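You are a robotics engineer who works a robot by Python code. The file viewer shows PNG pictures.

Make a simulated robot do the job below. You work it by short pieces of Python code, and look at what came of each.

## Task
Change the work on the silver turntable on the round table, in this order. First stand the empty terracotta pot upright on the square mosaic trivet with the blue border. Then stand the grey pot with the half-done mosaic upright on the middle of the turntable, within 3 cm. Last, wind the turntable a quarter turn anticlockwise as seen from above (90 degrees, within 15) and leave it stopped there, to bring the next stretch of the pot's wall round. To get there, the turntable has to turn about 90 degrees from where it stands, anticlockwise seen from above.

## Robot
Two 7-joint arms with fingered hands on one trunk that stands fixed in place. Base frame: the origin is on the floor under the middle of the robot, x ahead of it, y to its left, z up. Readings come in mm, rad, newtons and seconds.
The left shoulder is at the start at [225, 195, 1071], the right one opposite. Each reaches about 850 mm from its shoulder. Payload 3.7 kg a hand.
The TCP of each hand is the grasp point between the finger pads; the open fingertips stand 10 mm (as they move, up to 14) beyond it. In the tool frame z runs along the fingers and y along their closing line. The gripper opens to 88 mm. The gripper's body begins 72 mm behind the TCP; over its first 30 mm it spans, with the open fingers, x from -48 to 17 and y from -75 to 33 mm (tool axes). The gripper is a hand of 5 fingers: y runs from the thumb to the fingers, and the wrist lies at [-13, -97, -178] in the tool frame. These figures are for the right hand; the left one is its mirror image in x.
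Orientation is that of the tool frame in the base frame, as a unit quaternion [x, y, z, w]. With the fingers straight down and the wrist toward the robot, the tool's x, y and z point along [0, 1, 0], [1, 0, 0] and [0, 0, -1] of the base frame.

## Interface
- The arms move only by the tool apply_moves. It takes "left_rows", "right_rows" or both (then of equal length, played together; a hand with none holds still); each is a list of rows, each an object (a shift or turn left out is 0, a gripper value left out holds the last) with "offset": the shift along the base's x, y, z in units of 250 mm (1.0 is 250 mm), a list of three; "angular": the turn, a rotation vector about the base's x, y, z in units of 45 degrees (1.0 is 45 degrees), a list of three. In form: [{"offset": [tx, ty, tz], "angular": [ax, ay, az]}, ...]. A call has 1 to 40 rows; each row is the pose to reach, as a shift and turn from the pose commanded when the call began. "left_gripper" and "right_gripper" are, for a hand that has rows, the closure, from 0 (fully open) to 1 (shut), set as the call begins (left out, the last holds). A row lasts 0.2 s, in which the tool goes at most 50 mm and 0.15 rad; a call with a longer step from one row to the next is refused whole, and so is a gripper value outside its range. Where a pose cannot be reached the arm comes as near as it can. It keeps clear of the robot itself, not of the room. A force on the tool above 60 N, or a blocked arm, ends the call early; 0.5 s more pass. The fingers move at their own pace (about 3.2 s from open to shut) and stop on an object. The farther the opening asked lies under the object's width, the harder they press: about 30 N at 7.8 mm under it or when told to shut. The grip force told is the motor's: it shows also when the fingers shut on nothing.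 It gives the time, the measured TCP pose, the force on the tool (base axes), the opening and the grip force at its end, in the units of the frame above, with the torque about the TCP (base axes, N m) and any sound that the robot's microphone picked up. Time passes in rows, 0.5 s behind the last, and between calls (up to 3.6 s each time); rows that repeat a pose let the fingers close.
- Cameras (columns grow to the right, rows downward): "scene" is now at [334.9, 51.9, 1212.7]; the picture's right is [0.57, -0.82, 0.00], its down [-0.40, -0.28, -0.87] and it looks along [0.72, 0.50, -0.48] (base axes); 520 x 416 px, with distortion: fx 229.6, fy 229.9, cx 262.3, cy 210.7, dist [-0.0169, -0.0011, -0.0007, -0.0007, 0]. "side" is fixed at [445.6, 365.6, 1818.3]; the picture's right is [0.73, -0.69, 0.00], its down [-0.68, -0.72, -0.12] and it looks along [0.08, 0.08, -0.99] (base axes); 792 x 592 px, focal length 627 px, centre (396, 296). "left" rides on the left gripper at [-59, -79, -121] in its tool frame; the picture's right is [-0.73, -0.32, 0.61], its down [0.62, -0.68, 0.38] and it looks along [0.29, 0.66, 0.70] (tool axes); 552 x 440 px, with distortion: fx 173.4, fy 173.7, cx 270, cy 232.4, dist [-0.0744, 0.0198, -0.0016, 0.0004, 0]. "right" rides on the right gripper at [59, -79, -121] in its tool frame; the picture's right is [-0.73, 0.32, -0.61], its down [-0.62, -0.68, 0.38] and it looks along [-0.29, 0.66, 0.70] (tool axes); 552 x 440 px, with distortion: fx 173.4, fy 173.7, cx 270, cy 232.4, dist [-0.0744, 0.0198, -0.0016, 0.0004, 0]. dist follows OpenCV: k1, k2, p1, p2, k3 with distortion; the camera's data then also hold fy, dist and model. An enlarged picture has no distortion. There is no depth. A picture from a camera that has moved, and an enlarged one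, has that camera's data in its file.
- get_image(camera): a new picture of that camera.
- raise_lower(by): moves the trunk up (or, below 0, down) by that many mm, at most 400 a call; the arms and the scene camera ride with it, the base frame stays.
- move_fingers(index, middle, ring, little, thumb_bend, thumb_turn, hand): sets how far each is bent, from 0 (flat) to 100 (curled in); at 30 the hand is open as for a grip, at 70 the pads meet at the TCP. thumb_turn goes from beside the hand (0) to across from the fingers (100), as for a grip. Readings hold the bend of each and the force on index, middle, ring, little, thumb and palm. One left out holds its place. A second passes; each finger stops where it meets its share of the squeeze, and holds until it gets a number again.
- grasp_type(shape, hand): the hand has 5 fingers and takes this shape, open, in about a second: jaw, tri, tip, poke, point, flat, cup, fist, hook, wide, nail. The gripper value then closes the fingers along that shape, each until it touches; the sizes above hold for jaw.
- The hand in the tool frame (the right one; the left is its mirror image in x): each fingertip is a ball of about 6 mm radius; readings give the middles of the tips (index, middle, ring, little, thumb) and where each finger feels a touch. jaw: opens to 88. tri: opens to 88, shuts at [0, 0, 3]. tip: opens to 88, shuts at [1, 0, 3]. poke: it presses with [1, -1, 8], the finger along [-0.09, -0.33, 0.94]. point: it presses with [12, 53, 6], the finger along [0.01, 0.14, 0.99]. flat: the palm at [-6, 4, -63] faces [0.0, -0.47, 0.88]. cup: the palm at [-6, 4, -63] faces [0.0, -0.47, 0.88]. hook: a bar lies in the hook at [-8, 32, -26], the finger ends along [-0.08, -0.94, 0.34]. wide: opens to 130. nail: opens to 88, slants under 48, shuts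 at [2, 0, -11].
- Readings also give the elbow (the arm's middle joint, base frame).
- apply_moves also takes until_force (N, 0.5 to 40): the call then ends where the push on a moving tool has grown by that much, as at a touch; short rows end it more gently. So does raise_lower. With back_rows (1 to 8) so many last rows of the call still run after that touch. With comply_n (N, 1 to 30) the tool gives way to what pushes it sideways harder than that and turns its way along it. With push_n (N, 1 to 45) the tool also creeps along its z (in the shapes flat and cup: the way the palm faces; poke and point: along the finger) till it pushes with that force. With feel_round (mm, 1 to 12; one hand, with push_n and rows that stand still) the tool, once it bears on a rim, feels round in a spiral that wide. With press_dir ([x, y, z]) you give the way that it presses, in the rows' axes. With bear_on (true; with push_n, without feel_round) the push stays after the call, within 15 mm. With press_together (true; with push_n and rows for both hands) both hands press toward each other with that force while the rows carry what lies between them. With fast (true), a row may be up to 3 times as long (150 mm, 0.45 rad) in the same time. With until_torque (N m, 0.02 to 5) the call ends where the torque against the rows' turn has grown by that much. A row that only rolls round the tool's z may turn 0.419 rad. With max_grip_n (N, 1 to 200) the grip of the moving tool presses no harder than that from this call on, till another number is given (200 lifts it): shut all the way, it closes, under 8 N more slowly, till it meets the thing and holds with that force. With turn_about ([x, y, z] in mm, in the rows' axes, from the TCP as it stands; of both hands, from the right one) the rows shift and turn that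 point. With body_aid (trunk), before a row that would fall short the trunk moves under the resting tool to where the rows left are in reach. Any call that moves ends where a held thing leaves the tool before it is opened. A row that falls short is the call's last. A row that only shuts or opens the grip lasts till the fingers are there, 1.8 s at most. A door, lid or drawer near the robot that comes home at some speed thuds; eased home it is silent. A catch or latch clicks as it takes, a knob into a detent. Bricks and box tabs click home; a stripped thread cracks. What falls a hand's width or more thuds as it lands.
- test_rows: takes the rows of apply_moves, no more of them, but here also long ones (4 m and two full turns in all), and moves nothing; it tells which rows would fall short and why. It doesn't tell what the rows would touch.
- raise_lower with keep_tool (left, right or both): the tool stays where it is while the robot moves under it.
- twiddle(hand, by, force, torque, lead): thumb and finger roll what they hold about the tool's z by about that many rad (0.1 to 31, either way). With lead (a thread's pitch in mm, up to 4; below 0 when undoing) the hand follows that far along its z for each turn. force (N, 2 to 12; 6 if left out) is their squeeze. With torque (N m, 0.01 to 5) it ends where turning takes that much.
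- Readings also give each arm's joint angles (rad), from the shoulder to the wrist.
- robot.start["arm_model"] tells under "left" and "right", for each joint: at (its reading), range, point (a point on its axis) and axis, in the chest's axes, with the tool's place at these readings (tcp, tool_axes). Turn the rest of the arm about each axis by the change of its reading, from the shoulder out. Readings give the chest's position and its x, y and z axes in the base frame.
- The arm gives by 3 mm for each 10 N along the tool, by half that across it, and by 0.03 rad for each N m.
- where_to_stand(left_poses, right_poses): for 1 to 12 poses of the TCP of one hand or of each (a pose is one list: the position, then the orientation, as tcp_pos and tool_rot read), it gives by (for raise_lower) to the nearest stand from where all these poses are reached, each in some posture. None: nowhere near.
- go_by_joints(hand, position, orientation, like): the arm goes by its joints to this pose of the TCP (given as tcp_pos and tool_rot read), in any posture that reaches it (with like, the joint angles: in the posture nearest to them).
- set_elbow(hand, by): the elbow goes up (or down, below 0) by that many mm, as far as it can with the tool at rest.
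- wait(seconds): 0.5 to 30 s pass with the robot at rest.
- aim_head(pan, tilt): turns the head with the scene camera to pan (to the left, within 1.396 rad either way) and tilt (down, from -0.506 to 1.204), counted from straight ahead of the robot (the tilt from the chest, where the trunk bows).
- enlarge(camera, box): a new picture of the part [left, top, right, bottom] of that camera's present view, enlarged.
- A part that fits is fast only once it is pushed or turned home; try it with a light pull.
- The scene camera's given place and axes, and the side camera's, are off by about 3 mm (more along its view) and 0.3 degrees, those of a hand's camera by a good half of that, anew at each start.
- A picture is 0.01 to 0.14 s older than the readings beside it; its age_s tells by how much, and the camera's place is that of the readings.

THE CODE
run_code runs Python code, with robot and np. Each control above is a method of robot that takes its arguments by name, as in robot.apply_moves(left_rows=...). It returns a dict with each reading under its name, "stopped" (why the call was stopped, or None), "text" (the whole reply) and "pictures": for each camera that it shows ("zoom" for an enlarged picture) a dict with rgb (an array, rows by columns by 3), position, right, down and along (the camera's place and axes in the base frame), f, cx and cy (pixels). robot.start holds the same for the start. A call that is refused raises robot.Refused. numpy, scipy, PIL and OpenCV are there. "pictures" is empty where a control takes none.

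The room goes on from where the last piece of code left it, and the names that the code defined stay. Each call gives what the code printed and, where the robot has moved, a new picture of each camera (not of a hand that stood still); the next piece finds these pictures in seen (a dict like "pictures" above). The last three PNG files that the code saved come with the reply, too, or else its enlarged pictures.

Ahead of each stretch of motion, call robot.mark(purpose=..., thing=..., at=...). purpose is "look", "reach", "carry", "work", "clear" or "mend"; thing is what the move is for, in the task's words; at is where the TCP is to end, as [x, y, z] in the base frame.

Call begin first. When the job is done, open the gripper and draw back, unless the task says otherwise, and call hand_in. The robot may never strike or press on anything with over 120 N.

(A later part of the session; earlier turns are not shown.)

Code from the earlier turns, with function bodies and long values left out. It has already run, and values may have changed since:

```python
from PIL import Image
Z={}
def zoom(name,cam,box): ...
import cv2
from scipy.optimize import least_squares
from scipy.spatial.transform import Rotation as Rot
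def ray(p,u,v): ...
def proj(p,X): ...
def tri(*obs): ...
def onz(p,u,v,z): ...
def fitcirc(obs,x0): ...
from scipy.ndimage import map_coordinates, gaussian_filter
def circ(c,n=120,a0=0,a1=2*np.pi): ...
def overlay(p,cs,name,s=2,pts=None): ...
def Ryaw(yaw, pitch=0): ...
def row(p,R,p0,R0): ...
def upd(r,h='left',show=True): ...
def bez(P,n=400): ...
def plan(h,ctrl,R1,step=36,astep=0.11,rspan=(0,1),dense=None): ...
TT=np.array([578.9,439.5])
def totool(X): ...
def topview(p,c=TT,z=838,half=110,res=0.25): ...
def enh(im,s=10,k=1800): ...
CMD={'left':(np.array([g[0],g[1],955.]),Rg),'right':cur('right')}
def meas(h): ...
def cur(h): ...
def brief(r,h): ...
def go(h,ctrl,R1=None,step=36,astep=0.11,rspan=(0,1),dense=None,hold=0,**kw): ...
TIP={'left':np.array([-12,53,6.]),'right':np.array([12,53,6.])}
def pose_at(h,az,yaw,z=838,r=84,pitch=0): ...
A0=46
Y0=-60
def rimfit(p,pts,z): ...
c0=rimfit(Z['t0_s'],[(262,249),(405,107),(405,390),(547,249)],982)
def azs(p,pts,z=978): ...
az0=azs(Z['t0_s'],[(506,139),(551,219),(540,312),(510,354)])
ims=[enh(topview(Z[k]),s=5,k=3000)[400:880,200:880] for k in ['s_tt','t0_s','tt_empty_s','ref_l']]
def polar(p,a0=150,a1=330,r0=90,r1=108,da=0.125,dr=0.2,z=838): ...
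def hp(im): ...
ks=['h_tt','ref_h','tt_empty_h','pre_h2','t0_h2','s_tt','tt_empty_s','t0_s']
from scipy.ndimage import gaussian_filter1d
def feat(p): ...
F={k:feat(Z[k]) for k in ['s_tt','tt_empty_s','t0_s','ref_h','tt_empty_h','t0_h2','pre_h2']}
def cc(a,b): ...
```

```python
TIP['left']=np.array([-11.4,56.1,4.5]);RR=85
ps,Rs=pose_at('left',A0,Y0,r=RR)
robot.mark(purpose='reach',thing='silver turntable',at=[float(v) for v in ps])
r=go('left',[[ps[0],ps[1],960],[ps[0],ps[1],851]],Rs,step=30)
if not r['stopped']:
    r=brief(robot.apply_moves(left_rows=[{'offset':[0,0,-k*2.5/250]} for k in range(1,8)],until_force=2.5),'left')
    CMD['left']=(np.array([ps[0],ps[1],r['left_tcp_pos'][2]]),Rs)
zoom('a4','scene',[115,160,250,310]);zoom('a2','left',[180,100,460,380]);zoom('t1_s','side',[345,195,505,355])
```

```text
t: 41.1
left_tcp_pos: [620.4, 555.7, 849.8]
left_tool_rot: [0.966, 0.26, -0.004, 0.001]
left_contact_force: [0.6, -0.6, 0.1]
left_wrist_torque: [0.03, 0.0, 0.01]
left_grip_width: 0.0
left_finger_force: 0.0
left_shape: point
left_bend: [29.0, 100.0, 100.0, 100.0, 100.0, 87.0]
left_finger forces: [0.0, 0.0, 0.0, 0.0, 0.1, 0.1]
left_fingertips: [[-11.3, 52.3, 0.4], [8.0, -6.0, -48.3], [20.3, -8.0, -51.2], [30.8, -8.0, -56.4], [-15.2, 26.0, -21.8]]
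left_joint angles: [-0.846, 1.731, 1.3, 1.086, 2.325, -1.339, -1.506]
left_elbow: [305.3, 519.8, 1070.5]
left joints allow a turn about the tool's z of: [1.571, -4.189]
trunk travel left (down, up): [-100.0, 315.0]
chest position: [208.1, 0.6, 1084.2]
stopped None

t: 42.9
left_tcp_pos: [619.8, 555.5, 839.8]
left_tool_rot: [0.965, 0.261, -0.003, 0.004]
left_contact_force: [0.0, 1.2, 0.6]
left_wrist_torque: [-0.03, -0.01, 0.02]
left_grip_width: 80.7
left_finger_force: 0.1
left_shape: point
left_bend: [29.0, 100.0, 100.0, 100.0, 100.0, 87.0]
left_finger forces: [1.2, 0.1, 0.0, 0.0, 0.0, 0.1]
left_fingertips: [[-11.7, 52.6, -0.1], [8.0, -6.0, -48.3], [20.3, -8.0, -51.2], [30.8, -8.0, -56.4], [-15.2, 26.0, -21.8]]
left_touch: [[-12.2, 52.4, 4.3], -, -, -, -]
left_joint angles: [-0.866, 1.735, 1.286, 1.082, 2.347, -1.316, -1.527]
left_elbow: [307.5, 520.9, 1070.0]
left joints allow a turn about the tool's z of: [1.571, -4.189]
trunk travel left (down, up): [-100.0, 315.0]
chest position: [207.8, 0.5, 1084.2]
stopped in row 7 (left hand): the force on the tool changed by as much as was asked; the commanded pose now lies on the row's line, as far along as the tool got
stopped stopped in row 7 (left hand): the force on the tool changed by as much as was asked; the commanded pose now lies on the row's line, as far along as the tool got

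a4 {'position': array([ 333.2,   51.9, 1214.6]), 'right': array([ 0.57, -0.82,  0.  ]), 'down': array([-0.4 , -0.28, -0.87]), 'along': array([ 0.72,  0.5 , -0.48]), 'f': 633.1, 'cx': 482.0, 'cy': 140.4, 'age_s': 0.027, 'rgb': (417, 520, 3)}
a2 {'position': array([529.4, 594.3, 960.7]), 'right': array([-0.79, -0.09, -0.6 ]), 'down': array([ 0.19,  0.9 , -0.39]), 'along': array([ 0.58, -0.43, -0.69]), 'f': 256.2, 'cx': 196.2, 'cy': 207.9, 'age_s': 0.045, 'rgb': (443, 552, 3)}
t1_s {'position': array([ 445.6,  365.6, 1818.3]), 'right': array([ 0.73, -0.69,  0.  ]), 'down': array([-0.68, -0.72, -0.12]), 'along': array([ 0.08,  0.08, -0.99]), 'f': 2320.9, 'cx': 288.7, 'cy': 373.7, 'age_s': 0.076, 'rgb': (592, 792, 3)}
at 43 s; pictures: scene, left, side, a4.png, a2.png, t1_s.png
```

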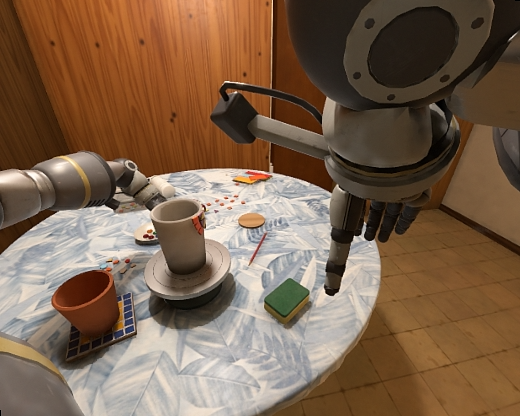

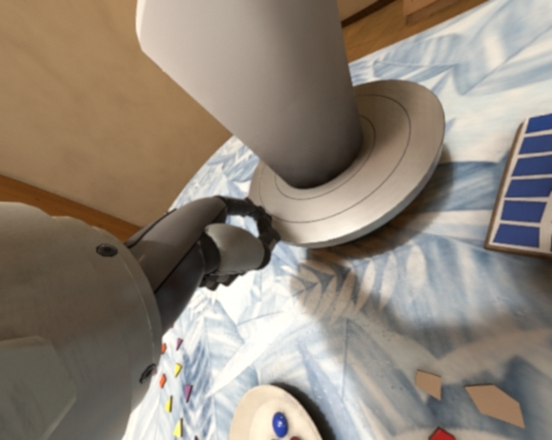

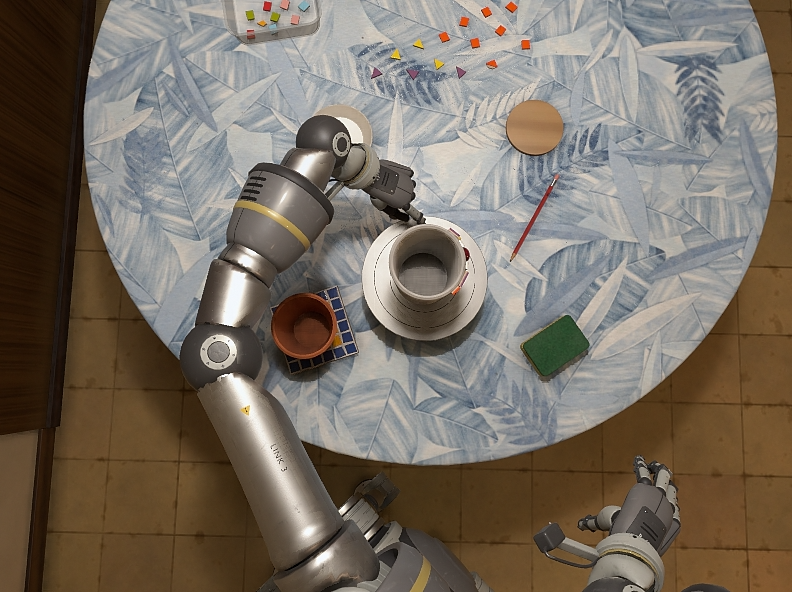

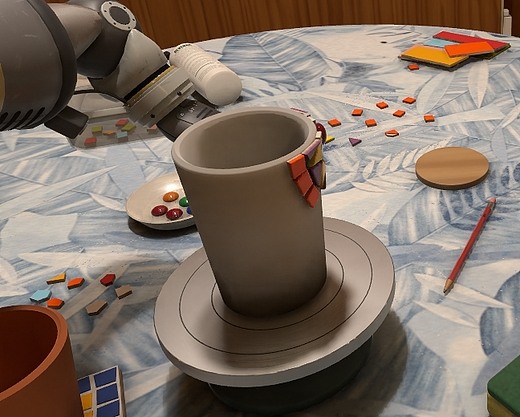

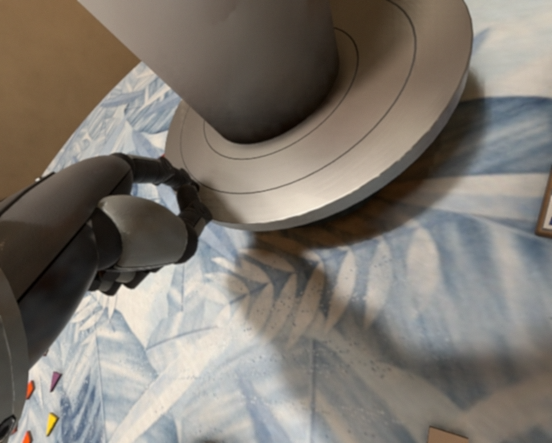

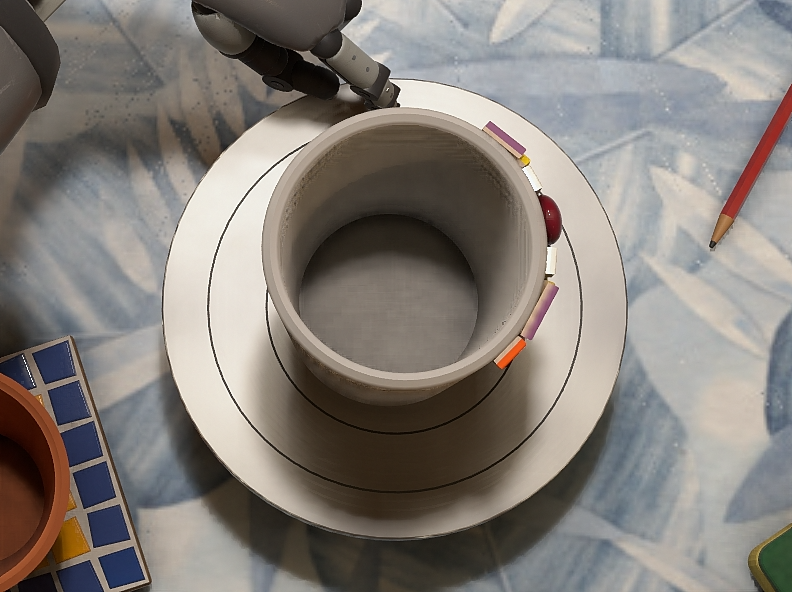

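```python
TIP['left']=np.array([-12,52.5,4.3])
def tipstate():
    p,R=meas('left');t=p+R.apply(TIP['left']);d=t[:2]-TT
    return t,np.linalg.norm(d),np.degrees(np.arctan2(d[1],d[0]))
def arc_rows(deg,dyaw,n,lead=1):
    p,R=meas('left');t,rr,a0=tipstate();rows=[]
    us=[0]*lead+list(0.5-0.5*np.cos(np.pi*np.arange(1,n+1)/n))
    for u in us:
        a=np.radians(a0+deg*u);dR=Rot.from_rotvec([0,0,np.radians(dyaw*u)])
        q=np.array([TT[0]+rr*np.cos(a),TT[1]+rr*np.sin(a),t[2]])-(dR*R).apply(TIP['left'])
        rows.append({'offset':((q-p)/250).tolist(),'angular':[0,0,dyaw*u/45]})
    return rows,q
print(tipstate())
rows,q=arc_rows(89,10,20)
t=robot.test_rows(left_rows=rows);print(t['text'])
if 'every row is in reach' in t['text']:
    robot.mark(purpose='work',thing='silver turntable',at=[float(v) for v in q])
    r=brief(robot.apply_moves(left_rows=rows,push_n=4,press_dir=[0,0,-1]),'left')
    CMD['left']=meas('left');print(tipstate())
zoom('a4','scene',[115,160,250,310]);zoom('a2','left',[180,100,460,380]);zoom('t2_s','side',[345,195,505,355])
```

```text
(array([635.88, 504.07, 835.92]), np.float64(86.11933809708952), np.float64(48.57142427384678))
every row is in reach
left fingertips at the last pose, as now bent (base frame): [[515.0, 498.0, 841.0], [493.0, 556.0, 888.0], [502.0, 566.0, 892.0], [510.0, 572.0, 896.0], [496.0, 516.0, 862.0]]
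t: 47.6
left_tcp_pos: [490.5, 546.6, 841.7]
left_tool_rot: [0.94, 0.341, -0.001, 0.001]
left_contact_force: [-1.1, -0.3, 4.7]
left_wrist_torque: [-0.22, -0.11, -0.01]
left_grip_width: 0.0
left_finger_force: 0.0
left_shape: point
left_bend: [29.0, 100.0, 100.0, 100.0, 100.0, 87.0]
left_finger forces: [4.5, 0.1, 0.0, 0.0, 0.0, 0.1]
left_fingertips: [[-11.7, 52.6, -0.1], [8.0, -6.0, -48.3], [20.3, -8.0, -51.2], [30.8, -8.0, -56.4], [-15.2, 26.0, -21.8]]
left_touch: [[-12.4, 54.5, 3.6], -, -, -, -]
left_joint angles: [-0.782, 1.258, 1.309, 1.613, 2.142, -1.227, -1.281]
left_elbow: [151.6, 524.6, 1054.2]
left joints allow a turn about the tool's z of: [2.094, -3.665]
trunk travel left (down, up): [-100.0, 315.0]
chest position: [207.7, 0.4, 1084.3]
stopped None

(array([514.95, 498.61, 837.49]), np.float64(87.08368073273812), np.float64(137.25562900006616))
a4 {'position': array([ 333. ,   51.7, 1214.7]), 'right': array([ 0.57, -0.82,  0.  ]), 'down': array([-0.4 , -0.28, -0.87]), 'along': array([ 0.72,  0.5 , -0.48]), 'f': 633.1, 'cx': 482.0, 'cy': 140.4, 'age_s': 0.028, 'rgb': (417, 520, 3)}
a2 {'position': array([394.9, 568.3, 960.9]), 'right': array([-0.77, -0.22, -0.6 ]), 'down': array([ 0.04,  0.92, -0.39]), 'along': array([ 0.64, -0.32, -0.7 ]), 'f': 256.2, 'cx': 196.2, 'cy': 207.9, 'age_s': 0.046, 'rgb': (443, 552, 3)}
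t2_s {'position': array([ 445.6,  365.6, 1818.3]), 'right': array([ 0.73, -0.69,  0.  ]), 'down': array([-0.68, -0.72, -0.12]), 'along': array([ 0.08,  0.08, -0.99]), 'f': 2320.9, 'cx': 288.7, 'cy': 373.7, 'age_s': 0.044, 'rgb': (592, 792, 3)}
at 48 s; pictures: scene, left, side, a4.png, a2.png, t2_s.png
```

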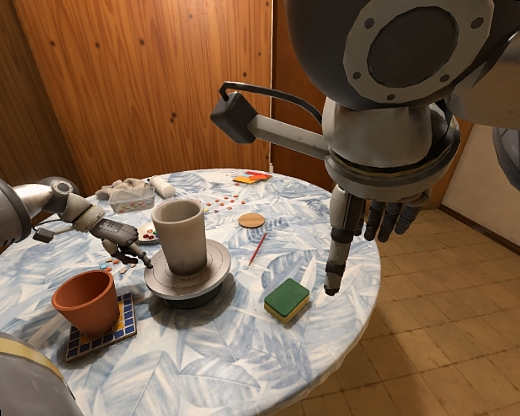

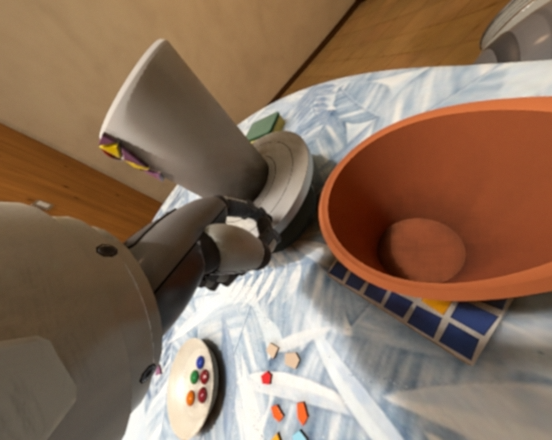

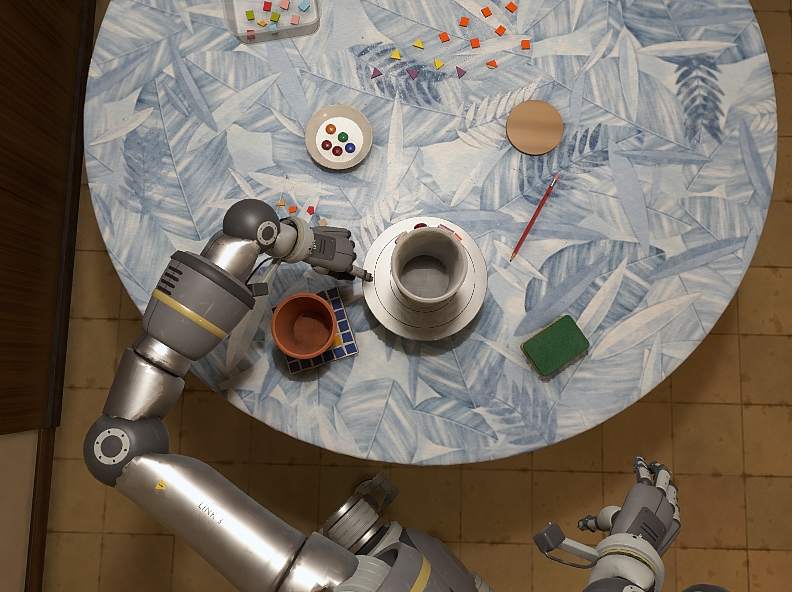

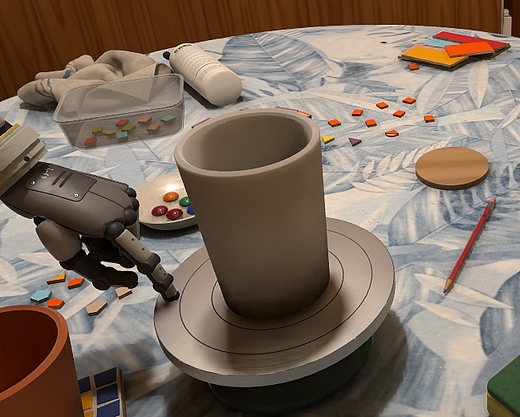

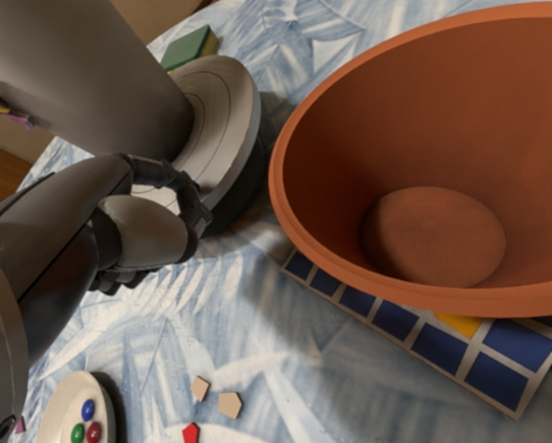

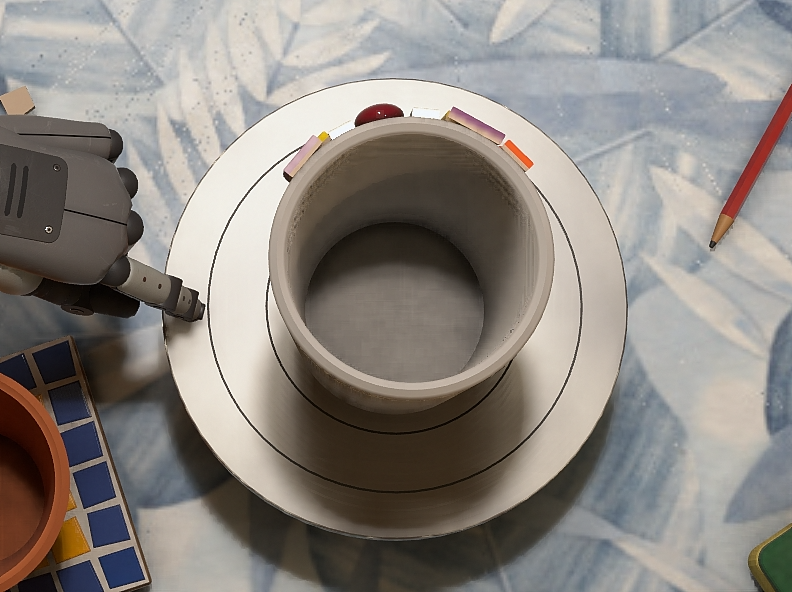

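```python
az1=azs(Z['t2_s'],[(301,157),(379,113),(477,124),(519,155)]);d=np.array(az1)-az0;print(az1,d,d.mean())
if abs(d.mean()+1-90)<5:
    p,R=cur('left');e=[455.,600.,1000.]
    robot.mark(purpose='clear',thing='silver turntable',at=e)
    ctrl=[[p[0],p[1],900],[p[0],p[1],950],e]
    rows,P=plan('left',ctrl,R,26);t=robot.test_rows(left_rows=rows);print(t['text'])
    if 'every row is in reach' in t['text']:
        r=go('left',ctrl,step=26)
        zoom('t3_s','side',[345,195,505,355])
        r=brief(robot.grasp_type(shape='jaw',hand='left'),'left')
zoom('t4_s','side',[345,195,505,355]);zoom('t4_h','scene',[35,180,250,375])
```

```text
[96.9, 60.3, 19.5, -1.7] [90.4 91.6 90.1 90. ] 90.525
every row is in reach
left fingertips at the last pose, as now bent (base frame): [[479.0, 552.0, 997.0], [457.0, 609.0, 1045.0], [466.0, 619.0, 1049.0], [473.0, 625.0, 1053.0], [460.0, 570.0, 1019.0]]
t: 50.2
left_tcp_pos: [453.9, 599.6, 998.1]
left_tool_rot: [0.94, 0.342, -0.003, -0.001]
left_contact_force: [0.7, -0.1, -0.4]
left_wrist_torque: [0.0, -0.02, -0.01]
left_grip_width: 0.0
left_finger_force: 0.1
left_shape: point
left_bend: [29.0, 100.0, 100.0, 100.0, 100.0, 87.0]
left_finger forces: [0.0, 0.0, 0.1, 0.1, 0.1, 0.0]
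left_fingertips: [[-12.1, 53.8, -0.2], [8.0, -6.0, -48.3], [20.3, -8.0, -51.2], [30.8, -8.0, -56.4], [-15.2, 26.0, -21.8]]
left_joint angles: [-0.675, 1.3, 1.733, 1.396, 2.059, -1.765, -1.162]
left_elbow: [164.5, 525.8, 1061.9]
left joints allow a turn about the tool's z of: [0.524, -2.618]
trunk travel left (down, up): [-100.0, 315.0]
chest position: [207.7, 0.6, 1084.6]
stopped None

t3_s {'position': array([ 445.6,  365.6, 1818.3]), 'right': array([ 0.73, -0.69,  0.  ]), 'down': array([-0.68, -0.72, -0.12]), 'along': array([ 0.08,  0.08, -0.99]), 'f': 2320.9, 'cx': 288.7, 'cy': 373.7, 'age_s': 0.1, 'rgb': (592, 792, 3)}
t: 51.1
left_tcp_pos: [453.9, 599.3, 998.0]
left_tool_rot: [0.94, 0.342, -0.003, -0.001]
left_contact_force: [0.0, 0.4, -0.3]
left_wrist_torque: [0.0, 0.0, 0.0]
left_grip_width: 80.3
left_finger_force: 0.1
left_shape: jaw
left_bend: [30.0, 37.0, 34.0, 43.0, 33.0, 97.0]
left_finger forces: [0.0, 0.0, 0.0, 0.0, 0.1, 0.0]
left_fingertips: [[-6.3, 49.4, 2.0], [9.1, 41.8, 3.6], [22.5, 45.0, 2.3], [35.9, 39.1, -11.5], [-1.0, -46.5, 1.9]]
left_joint angles: [-0.675, 1.3, 1.733, 1.398, 2.059, -1.765, -1.161]
left_elbow: [164.5, 525.8, 1061.9]
trunk travel left (down, up): [-100.0, 315.0]
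chest position: [207.7, 0.6, 1084.6]
stopped None

t4_s {'position': array([ 445.6,  365.6, 1818.3]), 'right': array([ 0.73, -0.69,  0.  ]), 'down': array([-0.68, -0.72, -0.12]), 'along': array([ 0.08,  0.08, -0.99]), 'f': 2320.9, 'cx': 288.7, 'cy': 373.7, 'age_s': 0.088, 'rgb': (592, 792, 3)}
t4_h {'position': array([ 333. ,   51.9, 1215. ]), 'right': array([ 0.57, -0.82,  0.  ]), 'down': array([-0.4 , -0.28, -0.87]), 'along': array([ 0.72,  0.5 , -0.48]), 'f': 478.3, 'cx': 516.3, 'cy': 64.5, 'age_s': 0.039, 'rgb': (417, 520, 3)}
at 51 s; pictures: scene, left, side, t3_s.png, t4_s.png, t4_h.png
```

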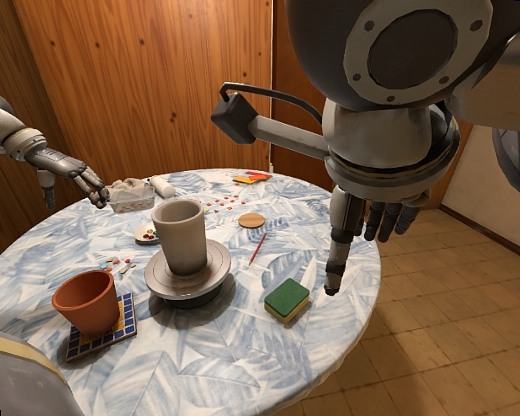

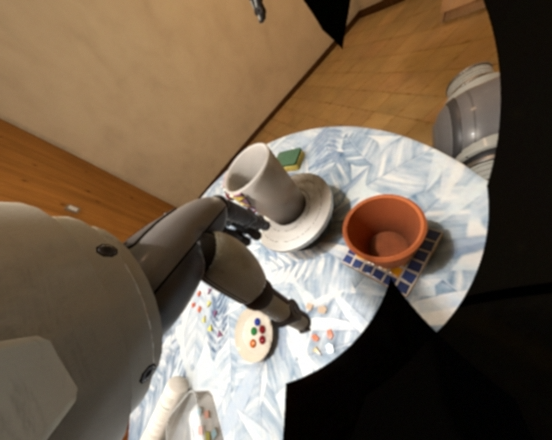

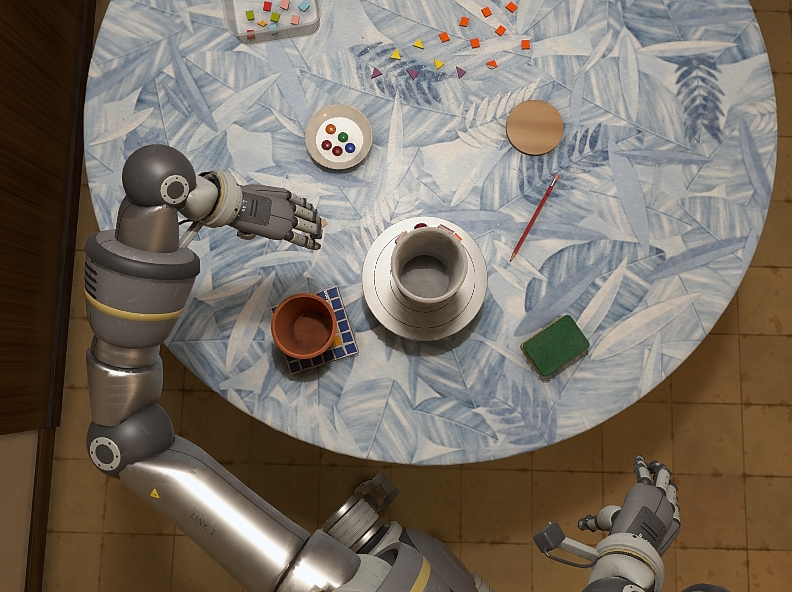

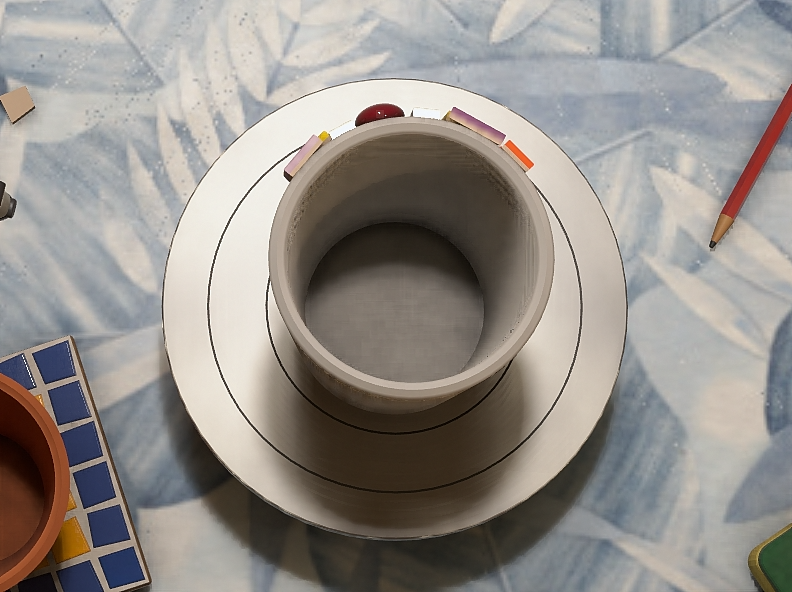

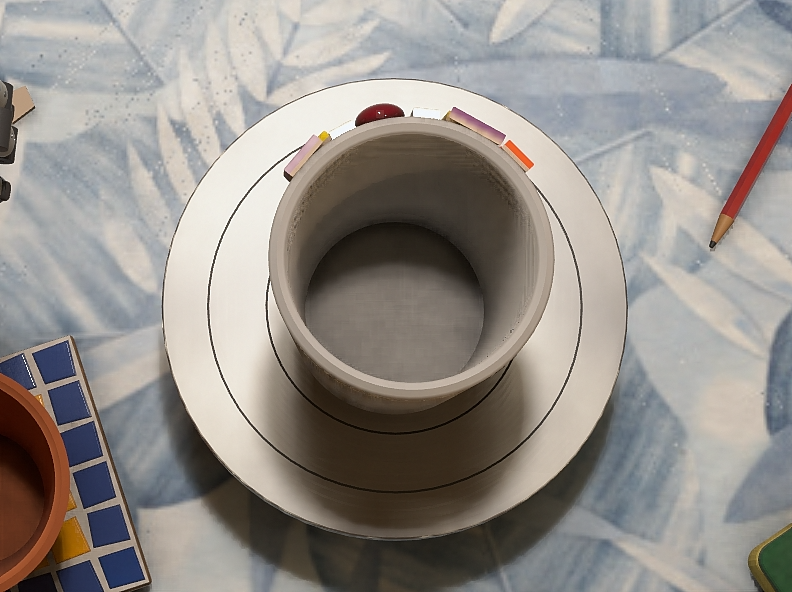

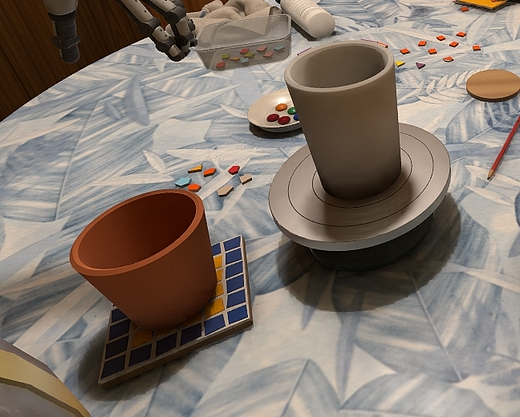

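Request:
hand_in()

```text
Handed in.
```

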